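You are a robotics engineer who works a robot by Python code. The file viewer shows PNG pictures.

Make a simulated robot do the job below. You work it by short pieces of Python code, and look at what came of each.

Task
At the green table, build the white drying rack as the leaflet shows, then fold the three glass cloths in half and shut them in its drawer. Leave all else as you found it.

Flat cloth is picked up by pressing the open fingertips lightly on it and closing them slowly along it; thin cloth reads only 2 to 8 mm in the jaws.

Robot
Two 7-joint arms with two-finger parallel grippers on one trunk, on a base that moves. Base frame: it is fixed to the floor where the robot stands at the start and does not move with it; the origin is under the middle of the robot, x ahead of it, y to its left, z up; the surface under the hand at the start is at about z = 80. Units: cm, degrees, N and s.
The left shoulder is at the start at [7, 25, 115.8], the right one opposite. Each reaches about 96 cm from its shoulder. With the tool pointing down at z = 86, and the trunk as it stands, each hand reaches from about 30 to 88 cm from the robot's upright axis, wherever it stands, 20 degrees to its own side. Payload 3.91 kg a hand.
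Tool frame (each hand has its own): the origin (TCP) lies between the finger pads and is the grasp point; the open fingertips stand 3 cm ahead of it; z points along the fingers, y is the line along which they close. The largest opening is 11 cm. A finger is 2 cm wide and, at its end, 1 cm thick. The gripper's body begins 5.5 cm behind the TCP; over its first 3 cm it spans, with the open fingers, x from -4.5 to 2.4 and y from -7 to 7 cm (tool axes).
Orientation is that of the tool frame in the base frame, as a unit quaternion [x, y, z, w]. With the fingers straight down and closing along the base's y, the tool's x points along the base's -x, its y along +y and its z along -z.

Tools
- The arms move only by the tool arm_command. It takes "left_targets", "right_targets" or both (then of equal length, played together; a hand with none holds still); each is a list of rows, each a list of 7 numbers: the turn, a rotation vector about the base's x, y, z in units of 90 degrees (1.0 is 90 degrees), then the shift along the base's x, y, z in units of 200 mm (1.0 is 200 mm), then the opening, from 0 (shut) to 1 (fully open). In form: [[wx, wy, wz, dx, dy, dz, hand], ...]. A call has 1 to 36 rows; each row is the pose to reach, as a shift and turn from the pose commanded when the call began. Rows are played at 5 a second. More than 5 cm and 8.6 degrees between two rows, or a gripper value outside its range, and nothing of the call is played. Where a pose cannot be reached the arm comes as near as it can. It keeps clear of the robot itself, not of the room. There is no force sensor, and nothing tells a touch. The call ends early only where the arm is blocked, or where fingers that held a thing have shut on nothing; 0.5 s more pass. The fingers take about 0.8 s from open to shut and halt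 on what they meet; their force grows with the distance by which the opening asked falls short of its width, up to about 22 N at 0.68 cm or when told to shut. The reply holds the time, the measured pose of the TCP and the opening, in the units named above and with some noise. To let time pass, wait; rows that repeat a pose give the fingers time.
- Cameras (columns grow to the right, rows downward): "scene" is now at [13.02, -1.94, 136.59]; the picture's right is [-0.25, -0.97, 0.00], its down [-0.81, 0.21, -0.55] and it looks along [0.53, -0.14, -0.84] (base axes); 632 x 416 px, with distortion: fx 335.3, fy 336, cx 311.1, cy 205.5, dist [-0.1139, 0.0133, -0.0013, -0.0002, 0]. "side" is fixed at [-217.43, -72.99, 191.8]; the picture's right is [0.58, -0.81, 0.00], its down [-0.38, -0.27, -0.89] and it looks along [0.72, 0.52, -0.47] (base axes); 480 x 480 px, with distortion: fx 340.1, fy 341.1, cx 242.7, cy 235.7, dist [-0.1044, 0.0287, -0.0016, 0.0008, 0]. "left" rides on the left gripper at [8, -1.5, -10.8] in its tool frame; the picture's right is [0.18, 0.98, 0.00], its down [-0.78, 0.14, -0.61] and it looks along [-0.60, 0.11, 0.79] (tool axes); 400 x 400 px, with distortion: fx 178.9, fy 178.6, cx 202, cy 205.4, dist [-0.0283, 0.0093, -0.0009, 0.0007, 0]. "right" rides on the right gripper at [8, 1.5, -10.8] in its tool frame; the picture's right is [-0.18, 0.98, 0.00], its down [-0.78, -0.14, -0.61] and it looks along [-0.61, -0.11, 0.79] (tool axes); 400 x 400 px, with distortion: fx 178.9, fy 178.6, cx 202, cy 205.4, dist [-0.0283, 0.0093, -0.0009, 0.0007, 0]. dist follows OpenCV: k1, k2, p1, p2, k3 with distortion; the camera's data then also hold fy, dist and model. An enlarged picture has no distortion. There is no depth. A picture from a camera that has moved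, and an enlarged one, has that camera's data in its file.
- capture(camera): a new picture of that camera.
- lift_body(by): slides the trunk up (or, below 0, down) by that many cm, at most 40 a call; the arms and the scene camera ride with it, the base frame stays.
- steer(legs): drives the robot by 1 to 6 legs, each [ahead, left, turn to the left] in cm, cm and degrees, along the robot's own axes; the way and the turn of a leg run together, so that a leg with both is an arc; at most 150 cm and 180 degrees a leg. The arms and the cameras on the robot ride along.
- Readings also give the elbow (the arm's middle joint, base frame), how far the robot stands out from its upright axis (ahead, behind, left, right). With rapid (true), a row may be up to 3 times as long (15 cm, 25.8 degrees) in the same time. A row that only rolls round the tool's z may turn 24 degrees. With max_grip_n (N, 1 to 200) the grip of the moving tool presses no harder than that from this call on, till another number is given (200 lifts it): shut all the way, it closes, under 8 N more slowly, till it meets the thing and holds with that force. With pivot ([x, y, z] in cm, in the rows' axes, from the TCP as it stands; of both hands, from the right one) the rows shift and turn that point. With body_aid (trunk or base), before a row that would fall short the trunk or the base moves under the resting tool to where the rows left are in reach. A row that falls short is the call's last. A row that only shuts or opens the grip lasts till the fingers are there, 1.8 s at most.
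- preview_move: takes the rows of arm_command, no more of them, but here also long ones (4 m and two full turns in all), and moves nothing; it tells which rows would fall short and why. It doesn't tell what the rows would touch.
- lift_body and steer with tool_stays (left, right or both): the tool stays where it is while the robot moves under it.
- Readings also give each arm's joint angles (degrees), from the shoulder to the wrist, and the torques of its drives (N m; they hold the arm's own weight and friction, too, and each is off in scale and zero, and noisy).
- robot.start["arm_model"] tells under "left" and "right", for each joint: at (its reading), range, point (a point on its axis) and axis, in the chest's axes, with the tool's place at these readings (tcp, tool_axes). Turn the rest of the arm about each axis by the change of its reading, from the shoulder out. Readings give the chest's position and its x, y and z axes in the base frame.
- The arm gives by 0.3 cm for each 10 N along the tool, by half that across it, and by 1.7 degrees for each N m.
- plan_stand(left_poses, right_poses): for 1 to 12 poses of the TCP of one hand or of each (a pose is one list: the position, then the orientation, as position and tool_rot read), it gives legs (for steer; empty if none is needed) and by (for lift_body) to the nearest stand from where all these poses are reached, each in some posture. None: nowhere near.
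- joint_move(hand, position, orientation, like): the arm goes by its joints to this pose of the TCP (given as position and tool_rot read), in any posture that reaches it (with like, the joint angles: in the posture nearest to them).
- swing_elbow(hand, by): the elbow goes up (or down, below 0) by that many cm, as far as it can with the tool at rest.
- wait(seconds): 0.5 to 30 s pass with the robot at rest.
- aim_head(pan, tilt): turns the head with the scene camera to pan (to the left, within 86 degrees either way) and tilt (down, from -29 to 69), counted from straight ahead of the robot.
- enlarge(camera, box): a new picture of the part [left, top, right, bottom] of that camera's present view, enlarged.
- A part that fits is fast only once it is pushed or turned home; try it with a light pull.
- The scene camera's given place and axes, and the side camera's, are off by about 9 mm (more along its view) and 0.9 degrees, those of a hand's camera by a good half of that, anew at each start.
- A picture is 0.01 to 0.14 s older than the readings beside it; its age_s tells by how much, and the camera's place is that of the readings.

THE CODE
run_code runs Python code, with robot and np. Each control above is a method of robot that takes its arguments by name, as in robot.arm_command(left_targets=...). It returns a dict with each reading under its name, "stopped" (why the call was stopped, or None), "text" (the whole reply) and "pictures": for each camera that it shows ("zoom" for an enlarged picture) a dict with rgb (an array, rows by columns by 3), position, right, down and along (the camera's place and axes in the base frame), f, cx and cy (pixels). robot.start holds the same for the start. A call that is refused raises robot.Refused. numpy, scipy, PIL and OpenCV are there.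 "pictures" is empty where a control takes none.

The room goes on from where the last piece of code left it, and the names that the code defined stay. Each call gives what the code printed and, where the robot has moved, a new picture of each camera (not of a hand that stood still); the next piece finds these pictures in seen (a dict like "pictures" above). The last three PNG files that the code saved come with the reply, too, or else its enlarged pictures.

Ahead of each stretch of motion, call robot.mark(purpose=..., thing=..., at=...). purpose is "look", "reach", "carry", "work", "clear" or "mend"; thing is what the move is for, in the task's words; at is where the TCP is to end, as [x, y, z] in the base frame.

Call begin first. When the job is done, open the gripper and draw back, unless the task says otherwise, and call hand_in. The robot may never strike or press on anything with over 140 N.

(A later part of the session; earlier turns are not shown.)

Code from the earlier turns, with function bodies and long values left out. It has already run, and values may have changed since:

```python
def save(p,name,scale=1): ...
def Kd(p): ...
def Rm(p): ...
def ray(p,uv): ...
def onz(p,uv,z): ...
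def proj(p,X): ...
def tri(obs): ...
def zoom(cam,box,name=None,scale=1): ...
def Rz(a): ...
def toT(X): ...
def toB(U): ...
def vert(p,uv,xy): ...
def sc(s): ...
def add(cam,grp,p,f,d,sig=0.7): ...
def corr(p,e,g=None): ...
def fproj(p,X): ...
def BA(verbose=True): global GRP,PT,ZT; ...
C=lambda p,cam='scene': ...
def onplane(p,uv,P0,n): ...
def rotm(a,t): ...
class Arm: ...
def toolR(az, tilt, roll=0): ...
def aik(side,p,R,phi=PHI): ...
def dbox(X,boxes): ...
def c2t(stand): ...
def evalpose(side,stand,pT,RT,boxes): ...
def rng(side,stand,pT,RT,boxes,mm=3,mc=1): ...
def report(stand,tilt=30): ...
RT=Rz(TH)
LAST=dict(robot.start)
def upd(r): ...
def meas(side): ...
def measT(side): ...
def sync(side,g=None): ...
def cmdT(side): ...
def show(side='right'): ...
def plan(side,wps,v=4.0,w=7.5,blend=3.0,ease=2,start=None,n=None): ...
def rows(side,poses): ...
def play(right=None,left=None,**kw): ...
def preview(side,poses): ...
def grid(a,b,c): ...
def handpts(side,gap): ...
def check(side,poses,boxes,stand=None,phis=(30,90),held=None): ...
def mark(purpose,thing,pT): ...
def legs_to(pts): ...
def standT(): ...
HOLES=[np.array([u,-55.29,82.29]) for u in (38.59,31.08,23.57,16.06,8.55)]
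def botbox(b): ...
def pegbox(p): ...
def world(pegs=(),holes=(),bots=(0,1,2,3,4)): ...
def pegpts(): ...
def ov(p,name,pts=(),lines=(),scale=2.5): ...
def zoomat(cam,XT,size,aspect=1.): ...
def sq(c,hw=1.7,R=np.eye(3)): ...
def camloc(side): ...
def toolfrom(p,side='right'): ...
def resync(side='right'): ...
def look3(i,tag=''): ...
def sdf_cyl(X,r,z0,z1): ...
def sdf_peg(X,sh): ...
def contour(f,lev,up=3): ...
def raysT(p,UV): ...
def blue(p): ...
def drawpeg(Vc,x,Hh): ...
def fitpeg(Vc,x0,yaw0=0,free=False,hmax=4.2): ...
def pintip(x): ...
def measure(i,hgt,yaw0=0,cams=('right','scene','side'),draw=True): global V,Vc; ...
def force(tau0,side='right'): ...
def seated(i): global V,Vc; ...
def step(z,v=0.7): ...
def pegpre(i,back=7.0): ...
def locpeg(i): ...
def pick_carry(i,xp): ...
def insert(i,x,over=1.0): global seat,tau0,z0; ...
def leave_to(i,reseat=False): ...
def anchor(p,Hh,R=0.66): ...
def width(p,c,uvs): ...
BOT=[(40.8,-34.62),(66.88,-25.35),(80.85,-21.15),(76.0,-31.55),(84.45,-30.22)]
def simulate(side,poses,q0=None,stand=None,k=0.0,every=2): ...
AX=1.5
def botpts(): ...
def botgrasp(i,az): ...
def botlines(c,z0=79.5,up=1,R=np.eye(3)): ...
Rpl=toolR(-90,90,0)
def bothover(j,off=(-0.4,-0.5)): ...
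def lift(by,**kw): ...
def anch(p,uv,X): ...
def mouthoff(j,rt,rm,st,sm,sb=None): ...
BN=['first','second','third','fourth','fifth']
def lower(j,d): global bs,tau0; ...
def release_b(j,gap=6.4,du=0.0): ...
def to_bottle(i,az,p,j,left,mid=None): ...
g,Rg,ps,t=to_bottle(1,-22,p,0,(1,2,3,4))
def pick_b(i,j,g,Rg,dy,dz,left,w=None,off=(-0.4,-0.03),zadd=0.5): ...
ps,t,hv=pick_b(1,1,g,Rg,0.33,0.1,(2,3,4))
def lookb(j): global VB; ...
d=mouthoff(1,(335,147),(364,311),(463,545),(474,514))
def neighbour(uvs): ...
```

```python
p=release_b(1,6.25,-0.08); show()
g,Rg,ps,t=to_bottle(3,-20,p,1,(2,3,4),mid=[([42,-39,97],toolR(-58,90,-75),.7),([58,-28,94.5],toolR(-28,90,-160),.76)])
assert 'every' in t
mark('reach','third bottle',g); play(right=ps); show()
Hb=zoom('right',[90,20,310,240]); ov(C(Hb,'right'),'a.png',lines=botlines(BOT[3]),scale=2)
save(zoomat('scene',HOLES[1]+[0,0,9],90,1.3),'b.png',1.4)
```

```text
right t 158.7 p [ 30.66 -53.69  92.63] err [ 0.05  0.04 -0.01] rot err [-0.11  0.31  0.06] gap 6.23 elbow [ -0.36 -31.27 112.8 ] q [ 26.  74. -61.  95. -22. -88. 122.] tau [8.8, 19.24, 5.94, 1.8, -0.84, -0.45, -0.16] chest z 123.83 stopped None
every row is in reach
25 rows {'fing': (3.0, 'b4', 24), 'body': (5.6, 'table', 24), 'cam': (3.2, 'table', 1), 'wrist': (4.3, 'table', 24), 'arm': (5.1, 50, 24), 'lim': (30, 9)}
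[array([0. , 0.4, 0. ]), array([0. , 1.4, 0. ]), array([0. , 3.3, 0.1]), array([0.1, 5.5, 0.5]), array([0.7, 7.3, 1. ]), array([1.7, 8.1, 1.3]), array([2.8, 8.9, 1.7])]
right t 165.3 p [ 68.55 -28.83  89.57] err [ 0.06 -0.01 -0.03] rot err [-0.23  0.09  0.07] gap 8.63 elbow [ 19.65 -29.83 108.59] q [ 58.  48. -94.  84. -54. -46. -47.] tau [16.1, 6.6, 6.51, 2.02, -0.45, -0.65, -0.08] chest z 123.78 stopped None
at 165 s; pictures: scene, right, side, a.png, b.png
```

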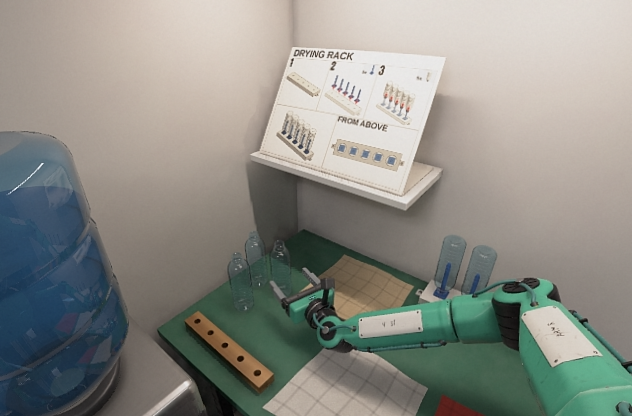

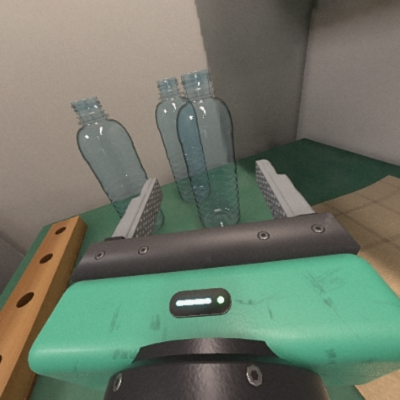

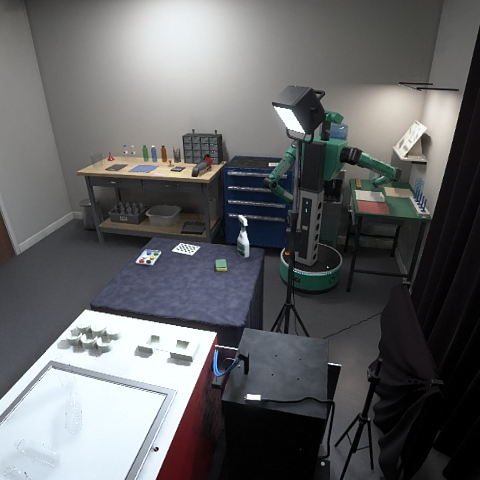

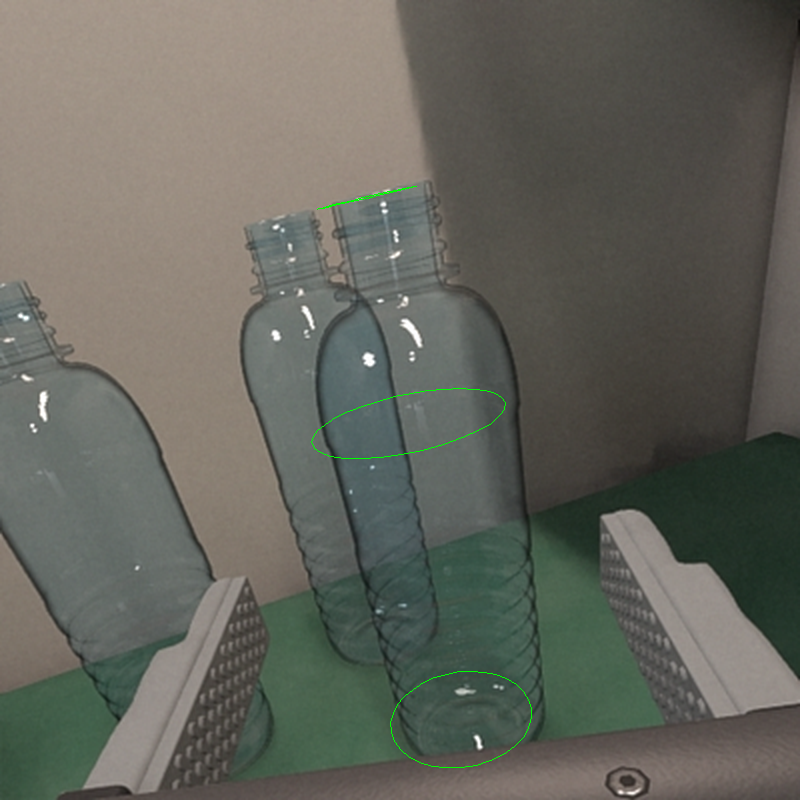

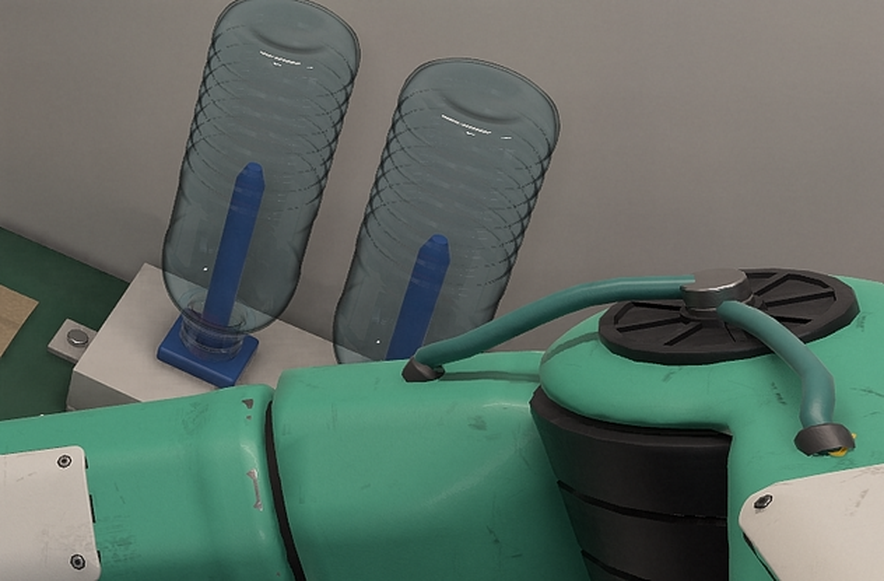

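```python
ps,t,hv=pick_b(3,2,g,Rg,0.35,0.1,(2,4),w=[([59,-30,96],toolR(-30,90,-155),None),([37,-38,101.5],toolR(-60,90,-70),None)]); assert 'every' in t
mark('carry','third bottle',hv); play(right=ps); show(); lookb(2); VB['full']=robot.capture(camera='right')['pictures']['right']
```

```text
6 rows {'fing': (2.8, 'b5', 4), 'body': (4.5, 'table', 4), 'cam': (12.5, 'b3', 4), 'wrist': (3.2, 'table', 4), 'arm': (4.0, 50, 3), 'lim': (62, 4)}
right t 168.7 p [ 74.51 -31.36  88.51] err [ 0.1  -0.01  0.01] rot err [-0.32  0.3   0.07] gap 5.49 elbow [ 24.77 -27.65 107.59] q [ 60.  40. -94.  68. -57. -40. -40.] tau [17.24, 4.97, 6.01, 1.42, -0.44, -0.38, 0.01] chest z 123.79 stopped None
every row is in reach
31 rows {'fing': (4.0, 'r1', 30), 'body': (4.2, 'r1', 30), 'cam': (7.8, 'r1', 30), 'wrist': (4.8, 'table', 0), 'held': (1.7, 'table', 0), 'arm': (4.1, 45, 8), 'lim': (20, 16)}
right t 175.5 p [ 23.18 -53.86 103.96] err [ 0.01 -0.04  0.  ] rot err [-0.02  0.18  0.06] gap 5.43 elbow [ -7.03 -30.42 125.1 ] q [ 33.  94. -68. 111. -13. -86. 124.] tau [5.94, 19.27, 5.28, 0.73, -0.84, -0.45, -0.08] chest z 123.73 stopped None
at 175 s; pictures: scene, right, side, a.png, b.png
```

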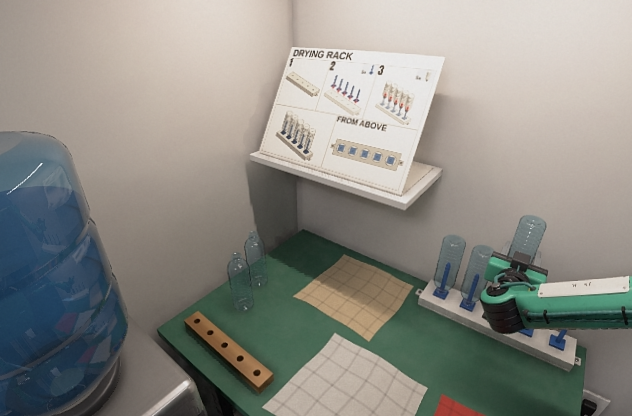

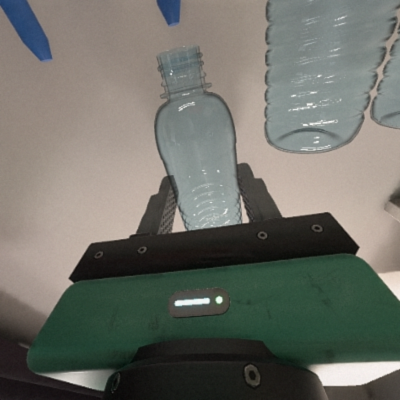

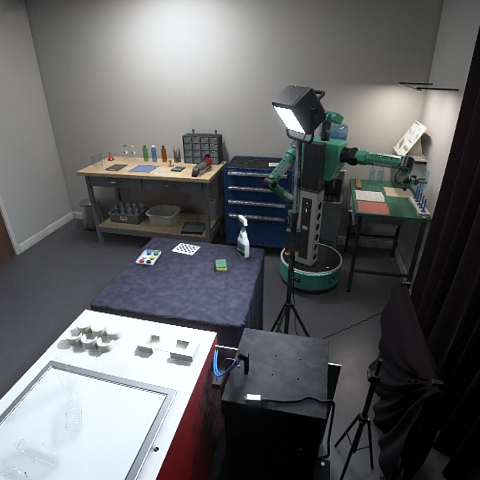

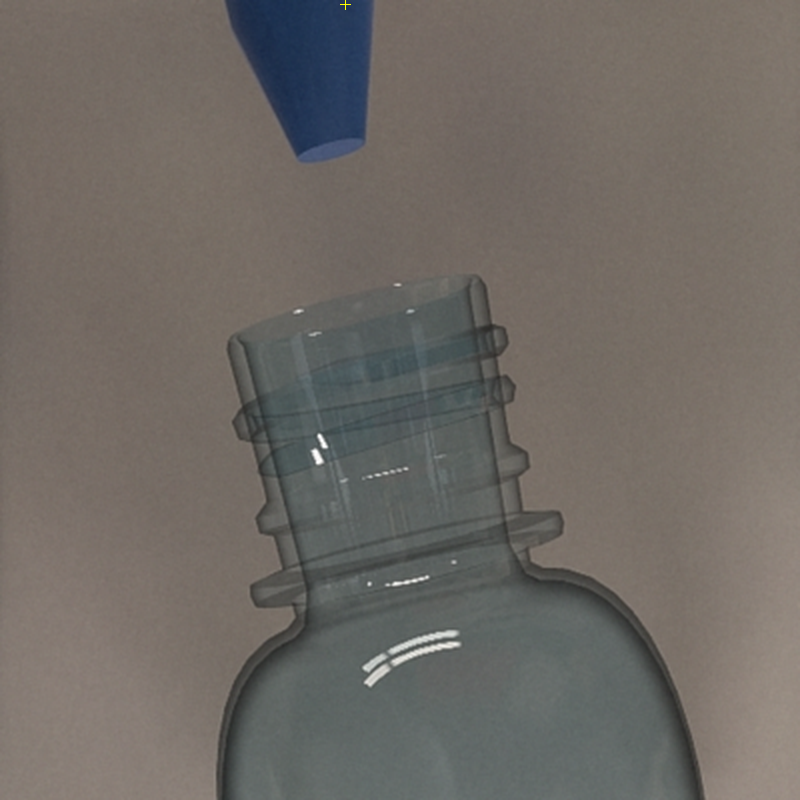

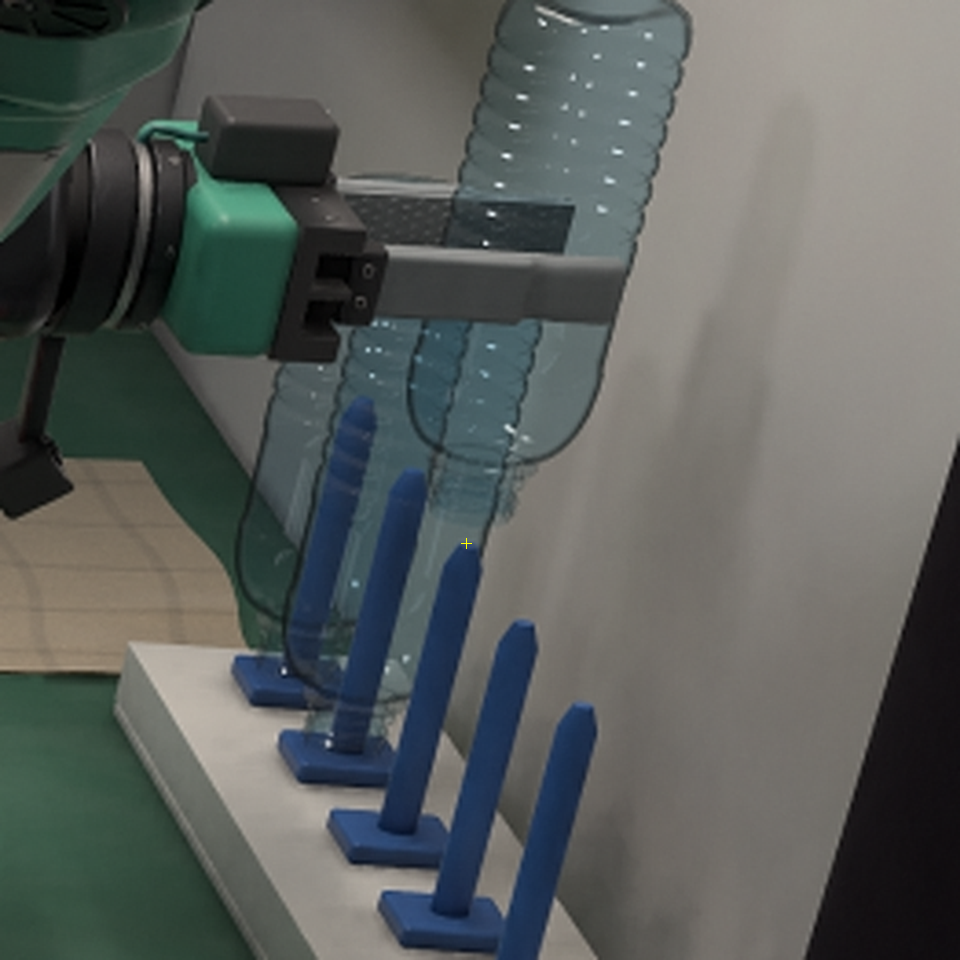

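```python
d=mouthoff(2,(331,151),(355,307),(467,546),(469,515)); neighbour([(265,130),(267,60)])
lower(2,d+[0.03,0,-0.03])
```

```text
mouth-tip [-0.03  0.19  1.03] [0.06, 0.06] cam shift [ 0.34  0.09 -0.73] [0.04 0.05 0.08]
[array([3.78, 4.64, 1.5 ]), array([7.51, 4.65, 1.5 ])]
right t 177.7 p [ 23.17 -54.01  92.7 ] err [ 0.   -0.    0.12] rot err [-0.16  0.09  0.06] gap 5.43 elbow [ -3.32 -31.65 118.51] q [ 33.  83. -79.  99. -19. -88. 133.] tau [5.3, 17.91, 4.16, 0.58, -0.38, -0.21, 0.03] chest z 123.78 stopped None
F [-0.49 -0.03 -2.69]
at 178 s; pictures: scene, right, side, a.png, b.png
```

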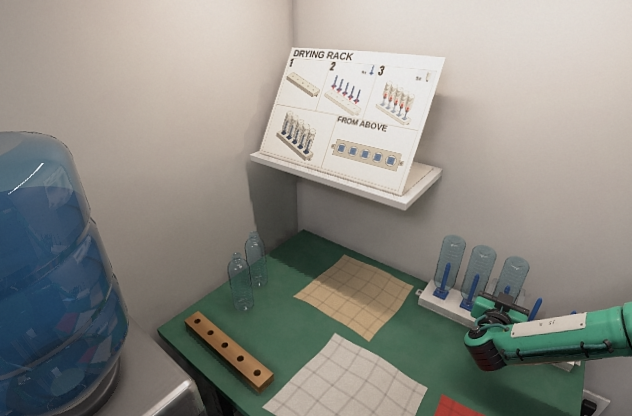

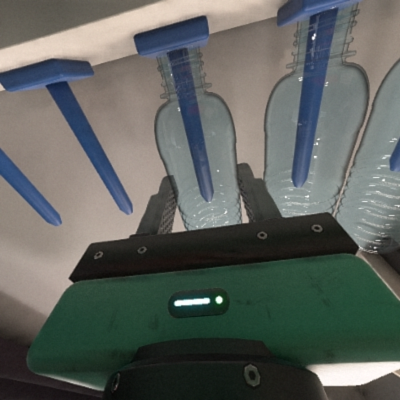

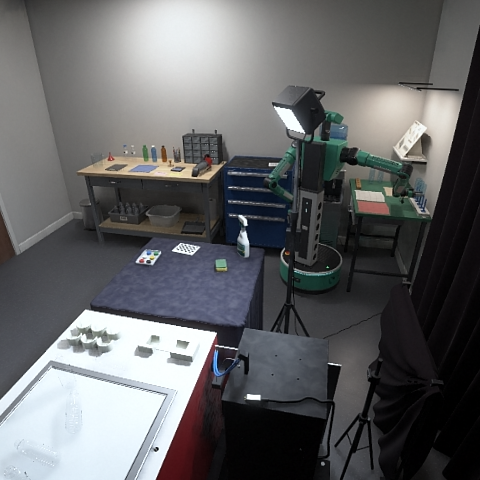

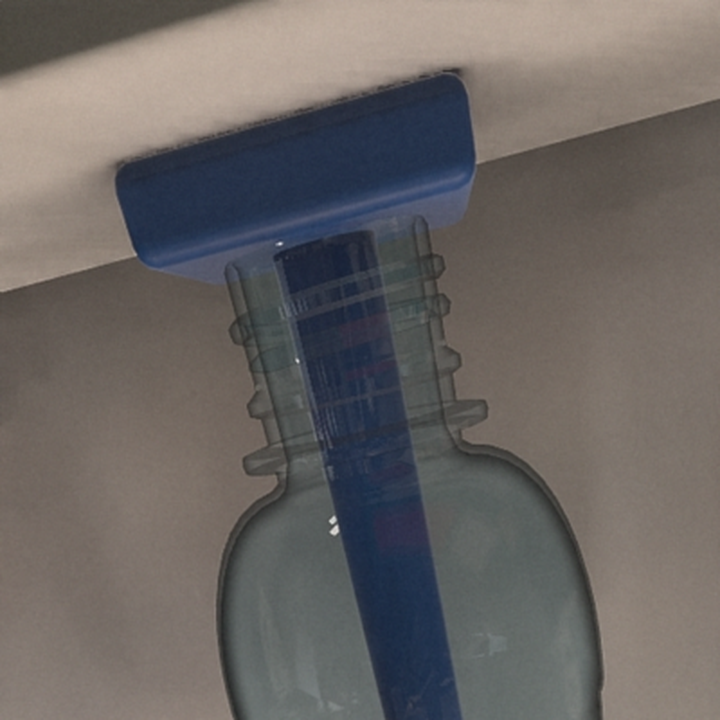

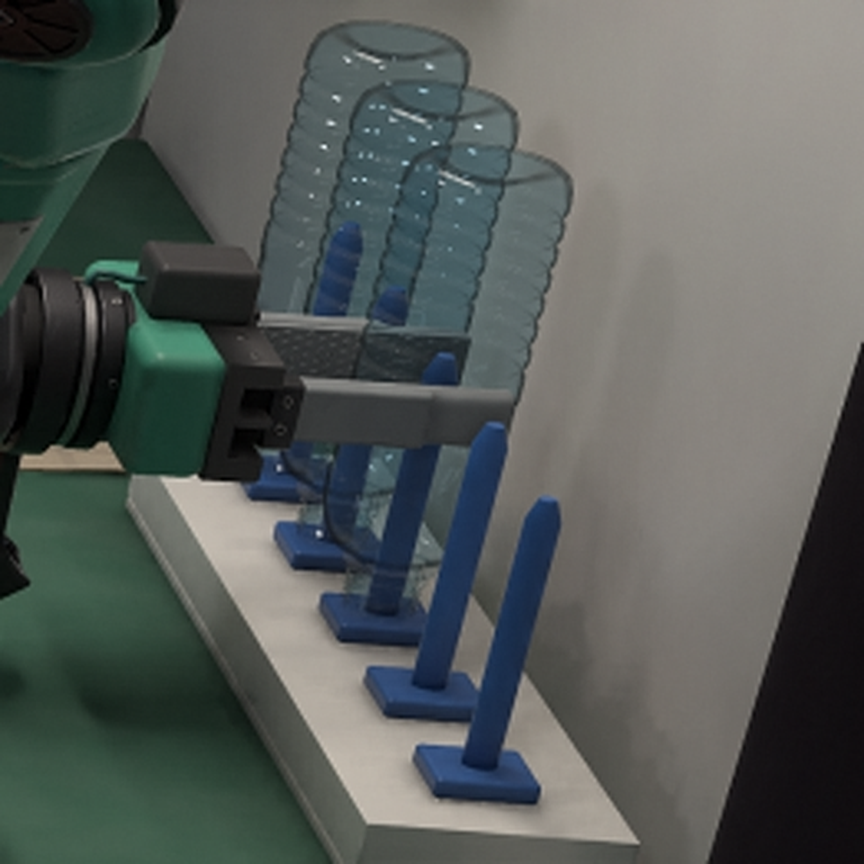

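```python
p=release_b(2,6.25,-0.08); show()
g,Rg,ps,t=to_bottle(2,-15,p,2,(2,4),mid=[([38,-39,97],toolR(-58,90,-70),.7),([60,-23,94.5],toolR(-24,90,-160),.76)])
assert 'every' in t
mark('reach','fourth bottle',g); play(right=ps); show()
Hb=zoom('right',[90,20,310,240]); ov(C(Hb,'right'),'a.png',lines=botlines(BOT[2]),scale=2)
```

```text
right t 178.4 p [ 23.12 -54.06  92.57] err [ 0.03 -0.05 -0.1 ] rot err [0.2  0.43 0.13] gap 6.23 elbow [ -3.32 -31.66 118.59] q [ 33.  84. -79. 100. -19. -88. 133.] tau [7.07, 18.94, 5.6, 1.1, -0.68, -0.63, -0.15] chest z 123.75 stopped None
every row is in reach
26 rows {'fing': (2.8, 'b3', 25), 'body': (3.1, 'holder', 25), 'cam': (3.2, 'table', 1), 'wrist': (4.1, 'holder', 25), 'arm': (4.3, 50, 25), 'lim': (27, 8)}
[array([0. , 0.3, 0. ]), array([0. , 1.4, 0. ]), array([0. , 3.2, 0.1]), array([0.1, 5.5, 0.5]), array([0.9, 7.3, 1. ]), array([2.3, 8.3, 1.4]), array([3.8, 9.1, 1.7])]
right t 185.3 p [ 73.22 -19.04  89.64] err [0.09 0.04 0.04] rot err [-0.28  0.18 -0.14] gap 8.53 elbow [ 25.79 -27.53 108.48] q [  63.   39. -101.   84.  -48.  -51.  -51.] tau [18.03, 4.14, 6.33, 2.8, -0.6, -0.36, -0.09] chest z 123.76 stopped None
at 185 s; pictures: scene, right, side, a.png
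```

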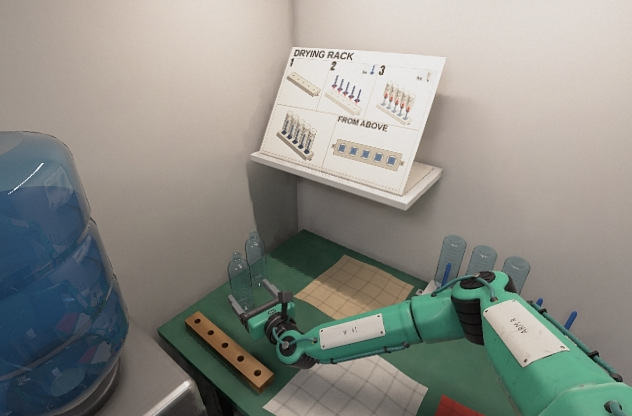

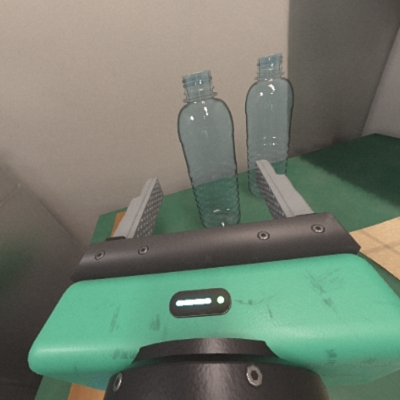

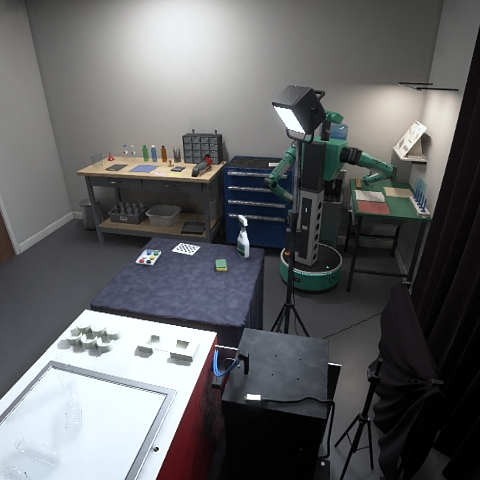

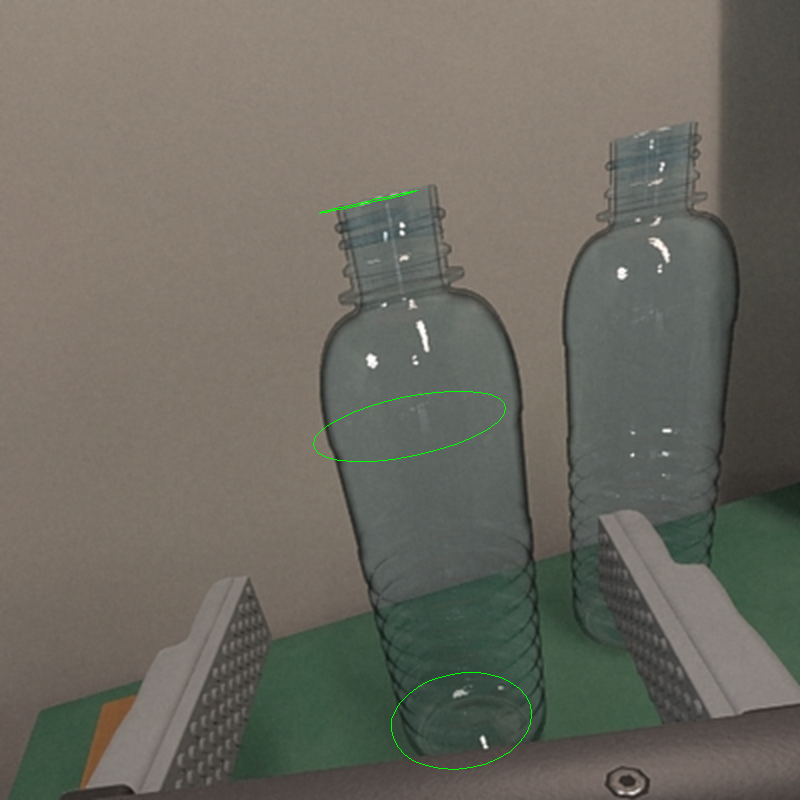

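```python
ps,t,hv=pick_b(2,3,g,Rg,0.42,0.1,(4,),w=[([62,-22,95.5],toolR(-26,90,-160),None),([34,-38,101.5],toolR(-58,90,-72),None)])
t2=preview('right',ps+plan('right',[(hv-[0,0,11.4],None,None)],start=ps[-1],v=3,ease=0)); print(t2)
assert 'every' in t and 'every' in t2
mark('carry','fourth bottle',hv); play(right=ps); show(); lookb(3); VB['full']=robot.capture(camera='right')['pictures']['right']
```

```text
6 rows {'fing': (1.1, 'b5', 4), 'body': (2.0, 'holder', 3), 'cam': (13.1, 'b5', 4), 'wrist': (2.8, 'holder', 2), 'arm': (3.3, 50, 2), 'lim': (54, 4)}
right t 189.1 p [ 79.35 -21.17  88.52] err [0.15 0.04 0.02] rot err [-0.49  0.08  0.02] gap 5.45 elbow [ 30.21 -24.72 107.7 ] q [  64.   31. -101.   69.  -51.  -44.  -44.] tau [18.49, 1.89, 5.36, 1.64, -0.63, -0.6, -0.17] chest z 123.72 stopped None
every row is in reach
32 rows {'fing': (4.0, 'r2', 31), 'body': (3.6, 'holder', 0), 'cam': (7.8, 'r2', 31), 'wrist': (4.1, 'holder', 0), 'held': (1.7, 'table', 0), 'arm': (3.9, 45, 9), 'lim': (18, 20)}
every row is in reach
right t 196.1 p [ 15.62 -53.86 103.98] err [-0.04 -0.04  0.02] rot err [-0.16  0.38 -0.09] gap 5.43 elbow [-11.1  -27.97 128.7 ] q [ 45. 103. -87. 114. -16. -83. 131.] tau [2.2, 17.06, 5.32, 0.9, -0.79, -0.4, 0.05] chest z 123.72 stopped None
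at 196 s; pictures: scene, right, side, a.png, b.png
```

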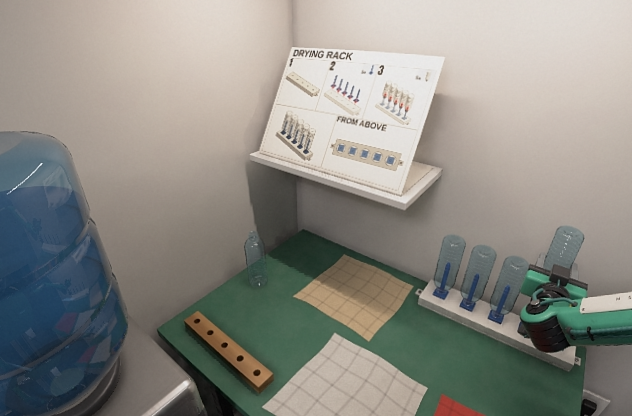

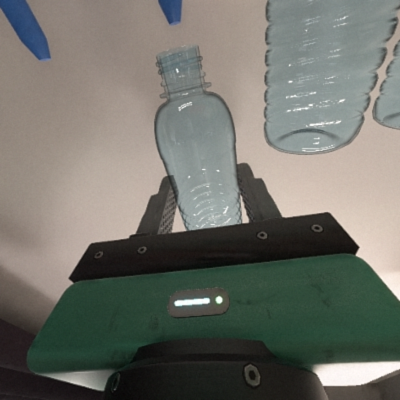

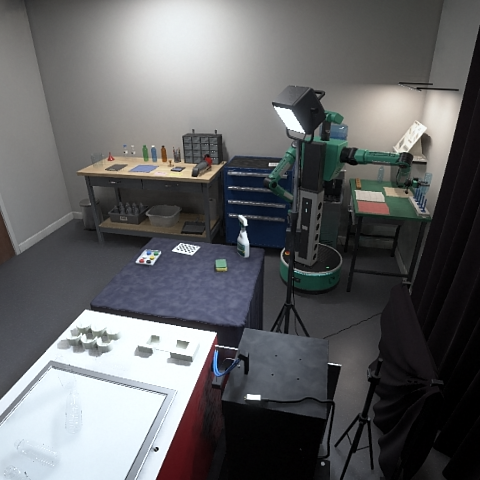

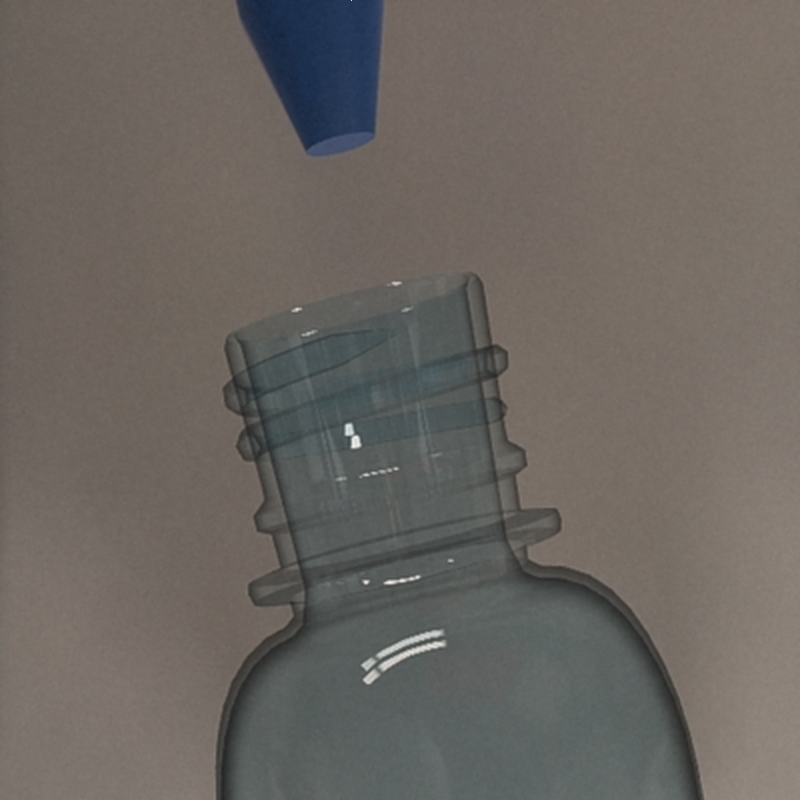

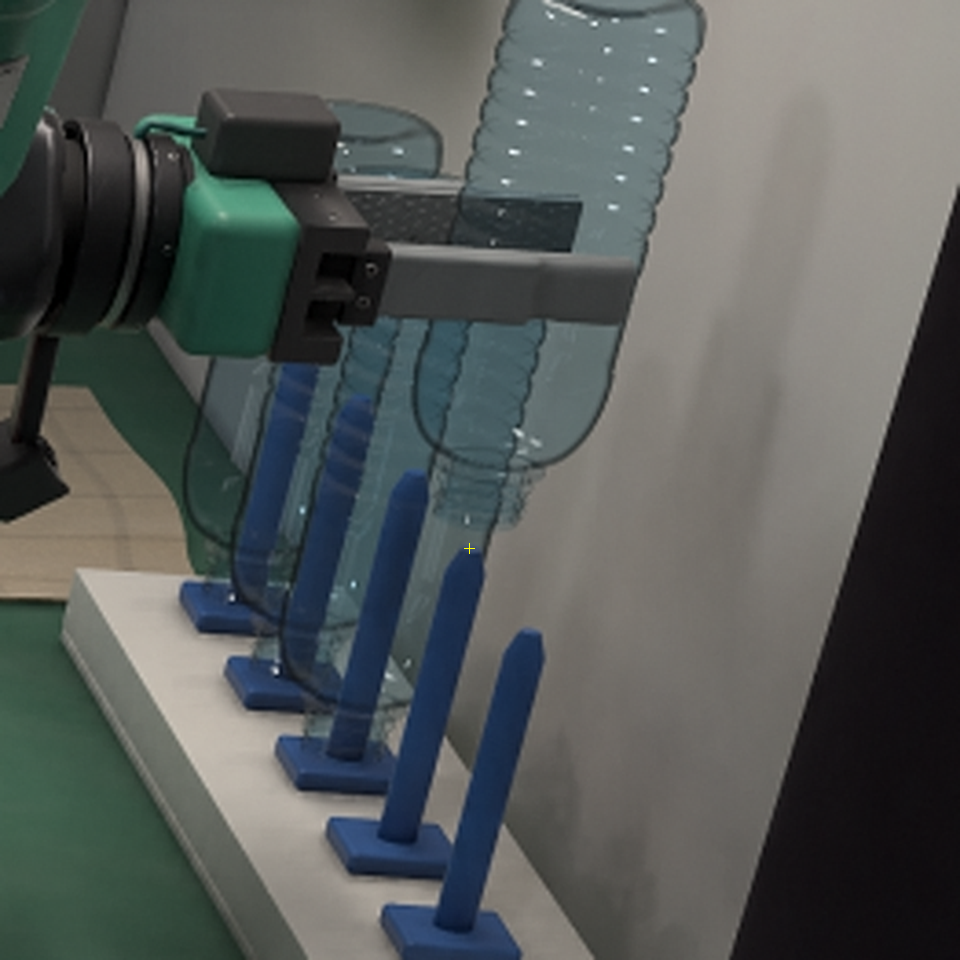

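```python
d=mouthoff(3,(340,144),(353,305),(471,550),(476,518)); neighbour([(264,130),(266,60)])
lower(3,d+[0.05,0,-0.03])
```

```text
mouth-tip [-0.12  0.14  1.06] [0.08, 0.08] cam shift [ 0.31  0.09 -0.74] [0.04 0.07 0.06]
[array([3.79, 4.57, 1.5 ]), array([7.52, 4.6 , 1.5 ])]
right t 198.4 p [ 15.73 -53.87  92.75] err [-0.    0.09  0.2 ] rot err [-0.52  0.34 -0.23] gap 5.43 elbow [ -6.15 -30.9  122.31] q [ 39.  90. -93. 102. -20. -87. 142.] tau [3.07, 15.32, 3.07, 0.32, -0.23, -0.02, -0.09] chest z 123.75 stopped None
F [-0.78 -1.09 -3.63]
at 198 s; pictures: scene, right, side, a.png, b.png
```

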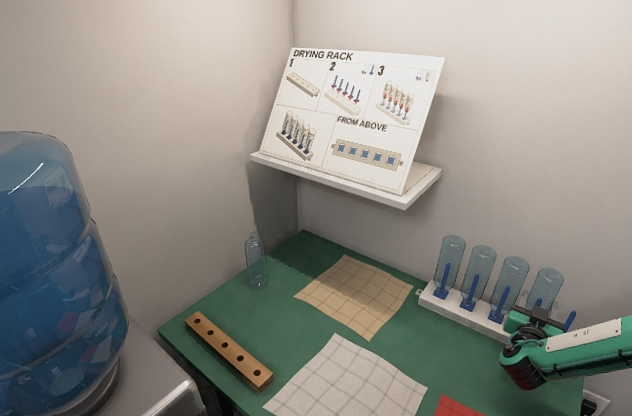

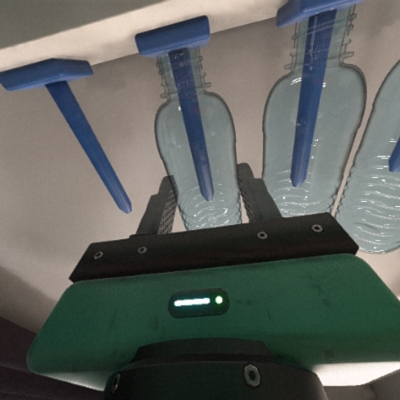

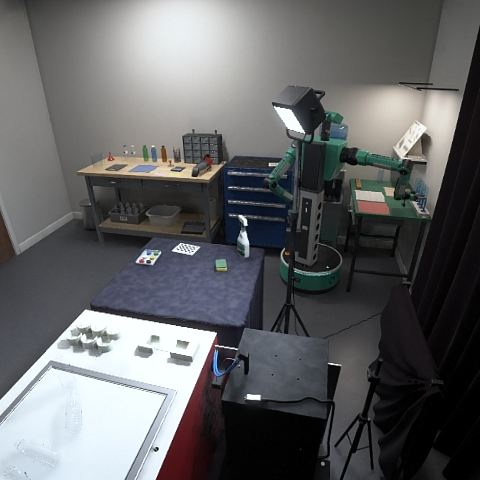

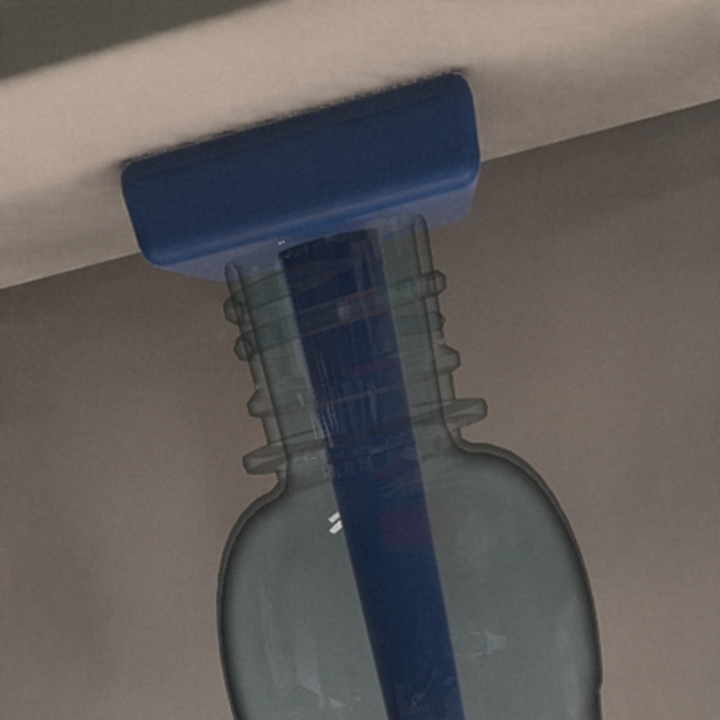

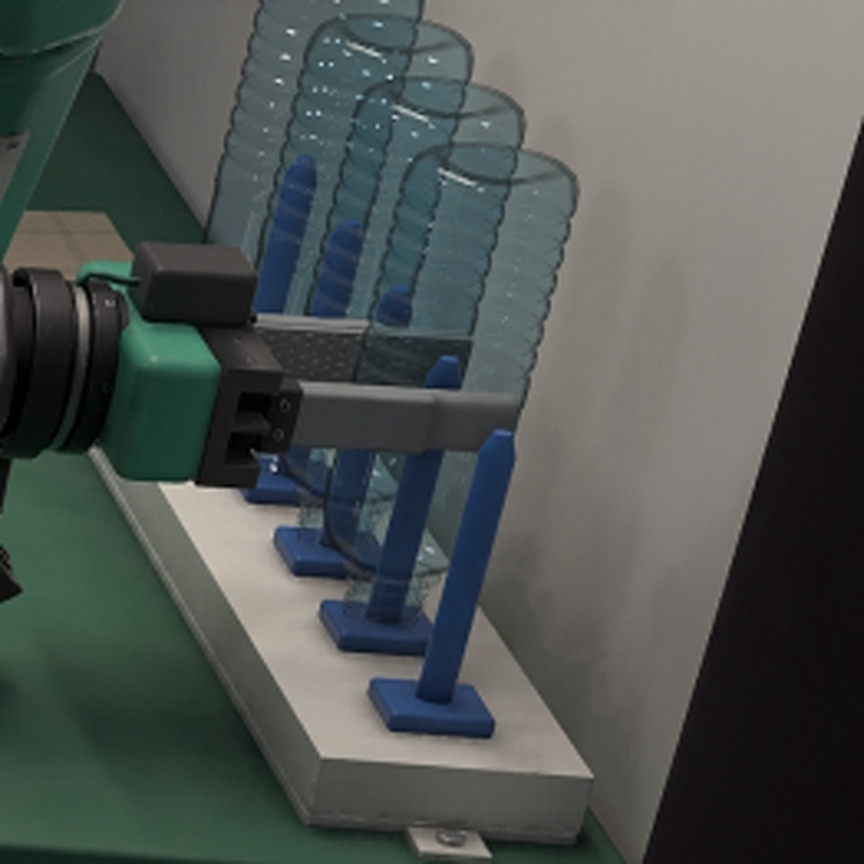

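```python
p=release_b(3,6.25,-0.08); show()
g,Rg,ps,t=to_bottle(4,-25,p,3,(4,),mid=[([34,-40,97],toolR(-58,90,-70),.7),([62,-27,94.5],toolR(-30,90,-160),.76)])
t2=preview('right',ps+[(g,Rg,.7)]); print(t2)
assert 'every' in t and 'every' in t2
mark('reach','fifth bottle',g); play(right=ps); show()
Hb=zoom('right',[90,20,310,240]); ov(C(Hb,'right'),'a.png',lines=botlines(BOT[4]),scale=2)
```

```text
right t 199.2 p [ 15.7  -53.95  92.7 ] err [ 0.06  0.01 -0.02] rot err [ 0.09  0.45 -0.11] gap 6.23 elbow [ -6.24 -30.86 122.39] q [ 39.  91. -93. 102. -20. -87. 142.] tau [5.07, 18.2, 4.79, 0.48, -0.63, -0.5, -0.01] chest z 123.71 stopped None
every row is in reach
26 rows {'fing': (3.2, 'b5', 25), 'body': (5.6, 'table', 25), 'cam': (3.3, 'table', 1), 'wrist': (4.3, 'table', 25), 'arm': (5.1, 50, 25), 'lim': (25, 8)}
[array([0. , 0.4, 0. ]), array([0. , 1.4, 0. ]), array([0. , 3.3, 0.1]), array([0.2, 5.5, 0.5]), array([1.2, 7.3, 1. ]), array([2.9, 8.1, 1.3]), array([4.8, 8.8, 1.7])]
every row is in reach
right t 206.2 p [ 77.29 -26.79  89.58] err [ 0.09  0.05 -0.02] rot err [-0.09  0.39  0.05] gap 8.43 elbow [ 29.76 -26.05 110.09] q [  67.   34. -106.   70.  -40.  -51.  -47.] tau [19.42, 3.27, 6.39, 1.09, -0.62, -0.57, -0.04] chest z 123.87 stopped None
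at 206 s; pictures: scene, right, side, a.png
```

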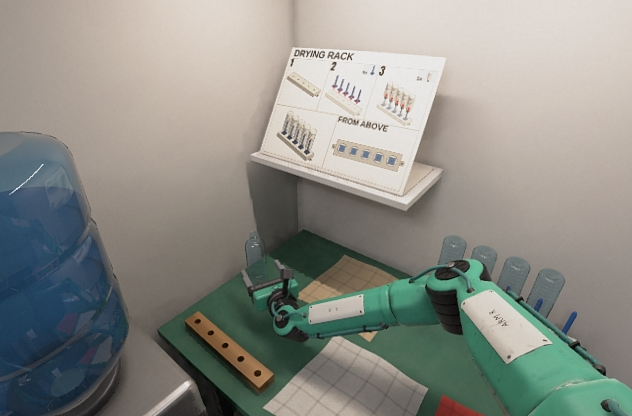

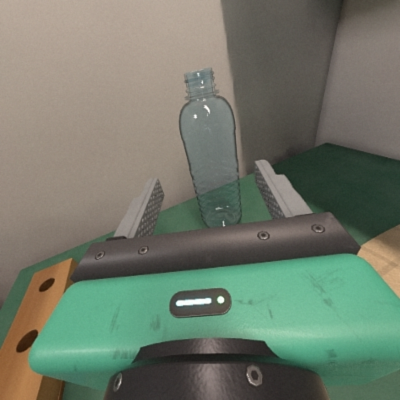

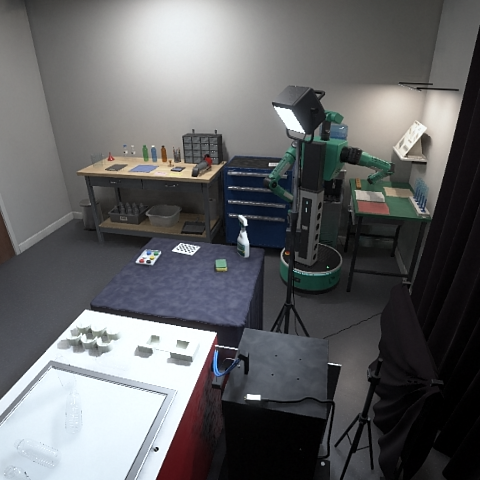

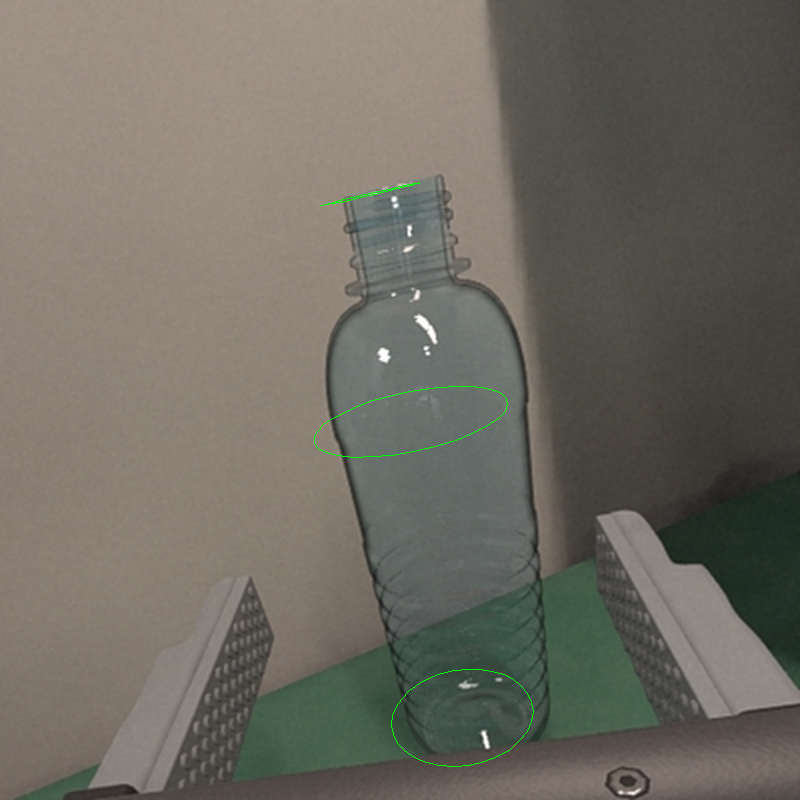

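```python
ps,t,hv=pick_b(4,4,g-Rg[:,2]*0.25,Rg,0.52,0.1,(),w=[([62,-26,95.5],toolR(-32,90,-158),None),([30,-39,101.5],toolR(-60,90,-70),None)])
t2=preview('right',ps+plan('right',[(hv-[0,0,11.4],None,None),(hv+[0,7,-11],None,None)],start=ps[-1],v=4,ease=0)); print(t2)
assert 'every' in t and 'every' in t2
mark('carry','fifth bottle',hv); play(right=ps); show(); lookb(4); VB['full']=robot.capture(camera='right')['pictures']['right']
```

```text
6 rows {'fing': (7.2, 'wall2', 4), 'body': (4.5, 'table', 4), 'cam': (15.0, 'table', 4), 'wrist': (3.2, 'table', 4), 'arm': (4.0, 50, 4), 'lim': (47, 4)}
right t 209.7 p [ 82.64 -30.05  88.47] err [ 0.08 -0.05 -0.03] rot err [-0.17  0.43  0.13] gap 5.49 elbow [ 34.   -22.17 108.59] q [  66.   25. -104.   51.  -46.  -42.  -38.] tau [20.74, 1.42, 5.38, -0.24, -0.47, -0.43, -0.14] chest z 123.87 stopped None
every row is in reach
32 rows {'fing': (4.0, 'r3', 31), 'body': (4.2, 'r3', 31), 'cam': (7.8, 'r3', 31), 'wrist': (4.8, 'table', 0), 'held': (1.7, 'table', 0), 'arm': (4.1, 45, 10), 'lim': (17, 24)}
every row is in reach
right t 217.3 p [  8.2  -53.84 103.94] err [ 0.05 -0.02 -0.02] rot err [ 0.07  0.34 -0.  ] gap 5.43 elbow [-15.48 -24.41 130.6 ] q [  55.  111. -101.  114.  -22.  -77.  136.] tau [1.01, 13.52, 5.08, -0.85, -0.61, -0.59, -0.12] chest z 123.81 stopped None
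at 217 s; pictures: scene, right, side, a.png, b.png
```

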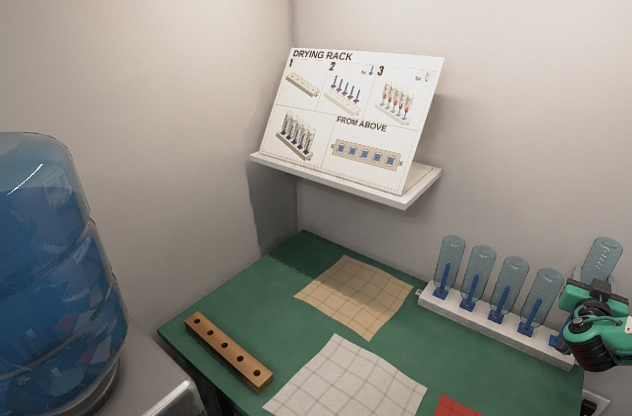

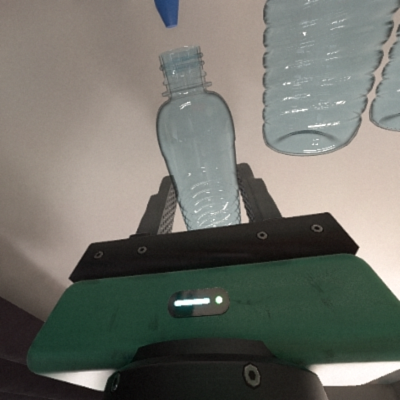

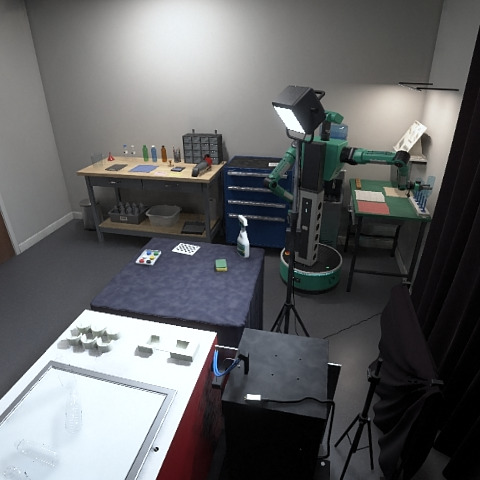

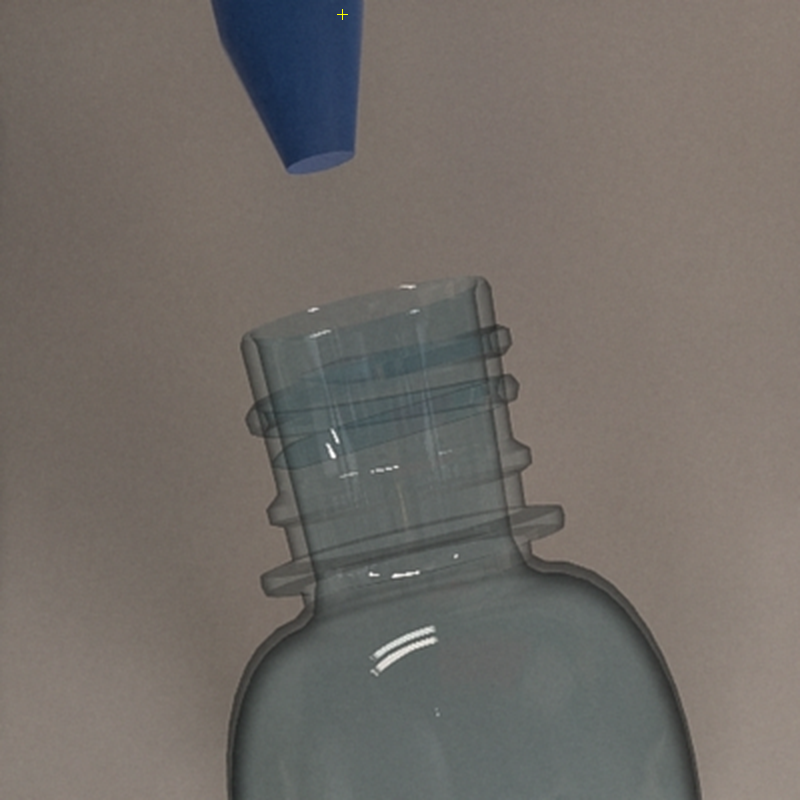

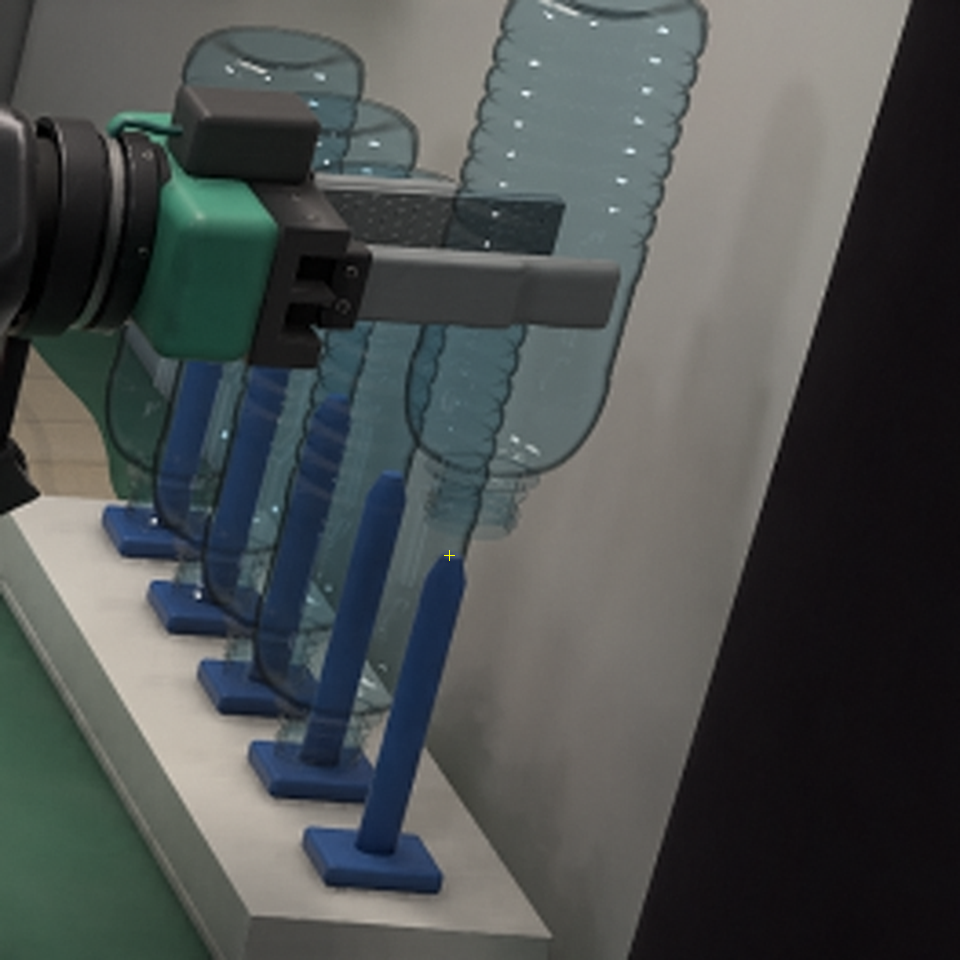

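```python
d=mouthoff(4,(320,163),(366,306),(450,557),(469,529)); neighbour([(262,130),(263,60)])
lower(4,d+[0.05,0,-0.0])
```

```text
mouth-tip [ 0.12 -0.37  0.92] [0.02, 0.02] cam shift [ 0.41  0.08 -0.74] [0.03 0.03 0.07]
[array([3.81, 4.44, 1.5 ]), array([7.54, 4.44, 1.5 ])]
right t 219.6 p [  8.05 -53.42  92.78] err [0.07 0.03 0.12] rot err [-0.14  0.49  0.02] gap 5.43 elbow [ -9.39 -29.33 125.1 ] q [  50.   97. -111.  104.  -24.  -85.  150.] tau [1.46, 13.34, 2.56, 0.38, -0.35, -0.14, 0.11] chest z 123.82 stopped None
F [-0.61  2.96 -2.65]
at 220 s; pictures: scene, right, side, a.png, b.png
```

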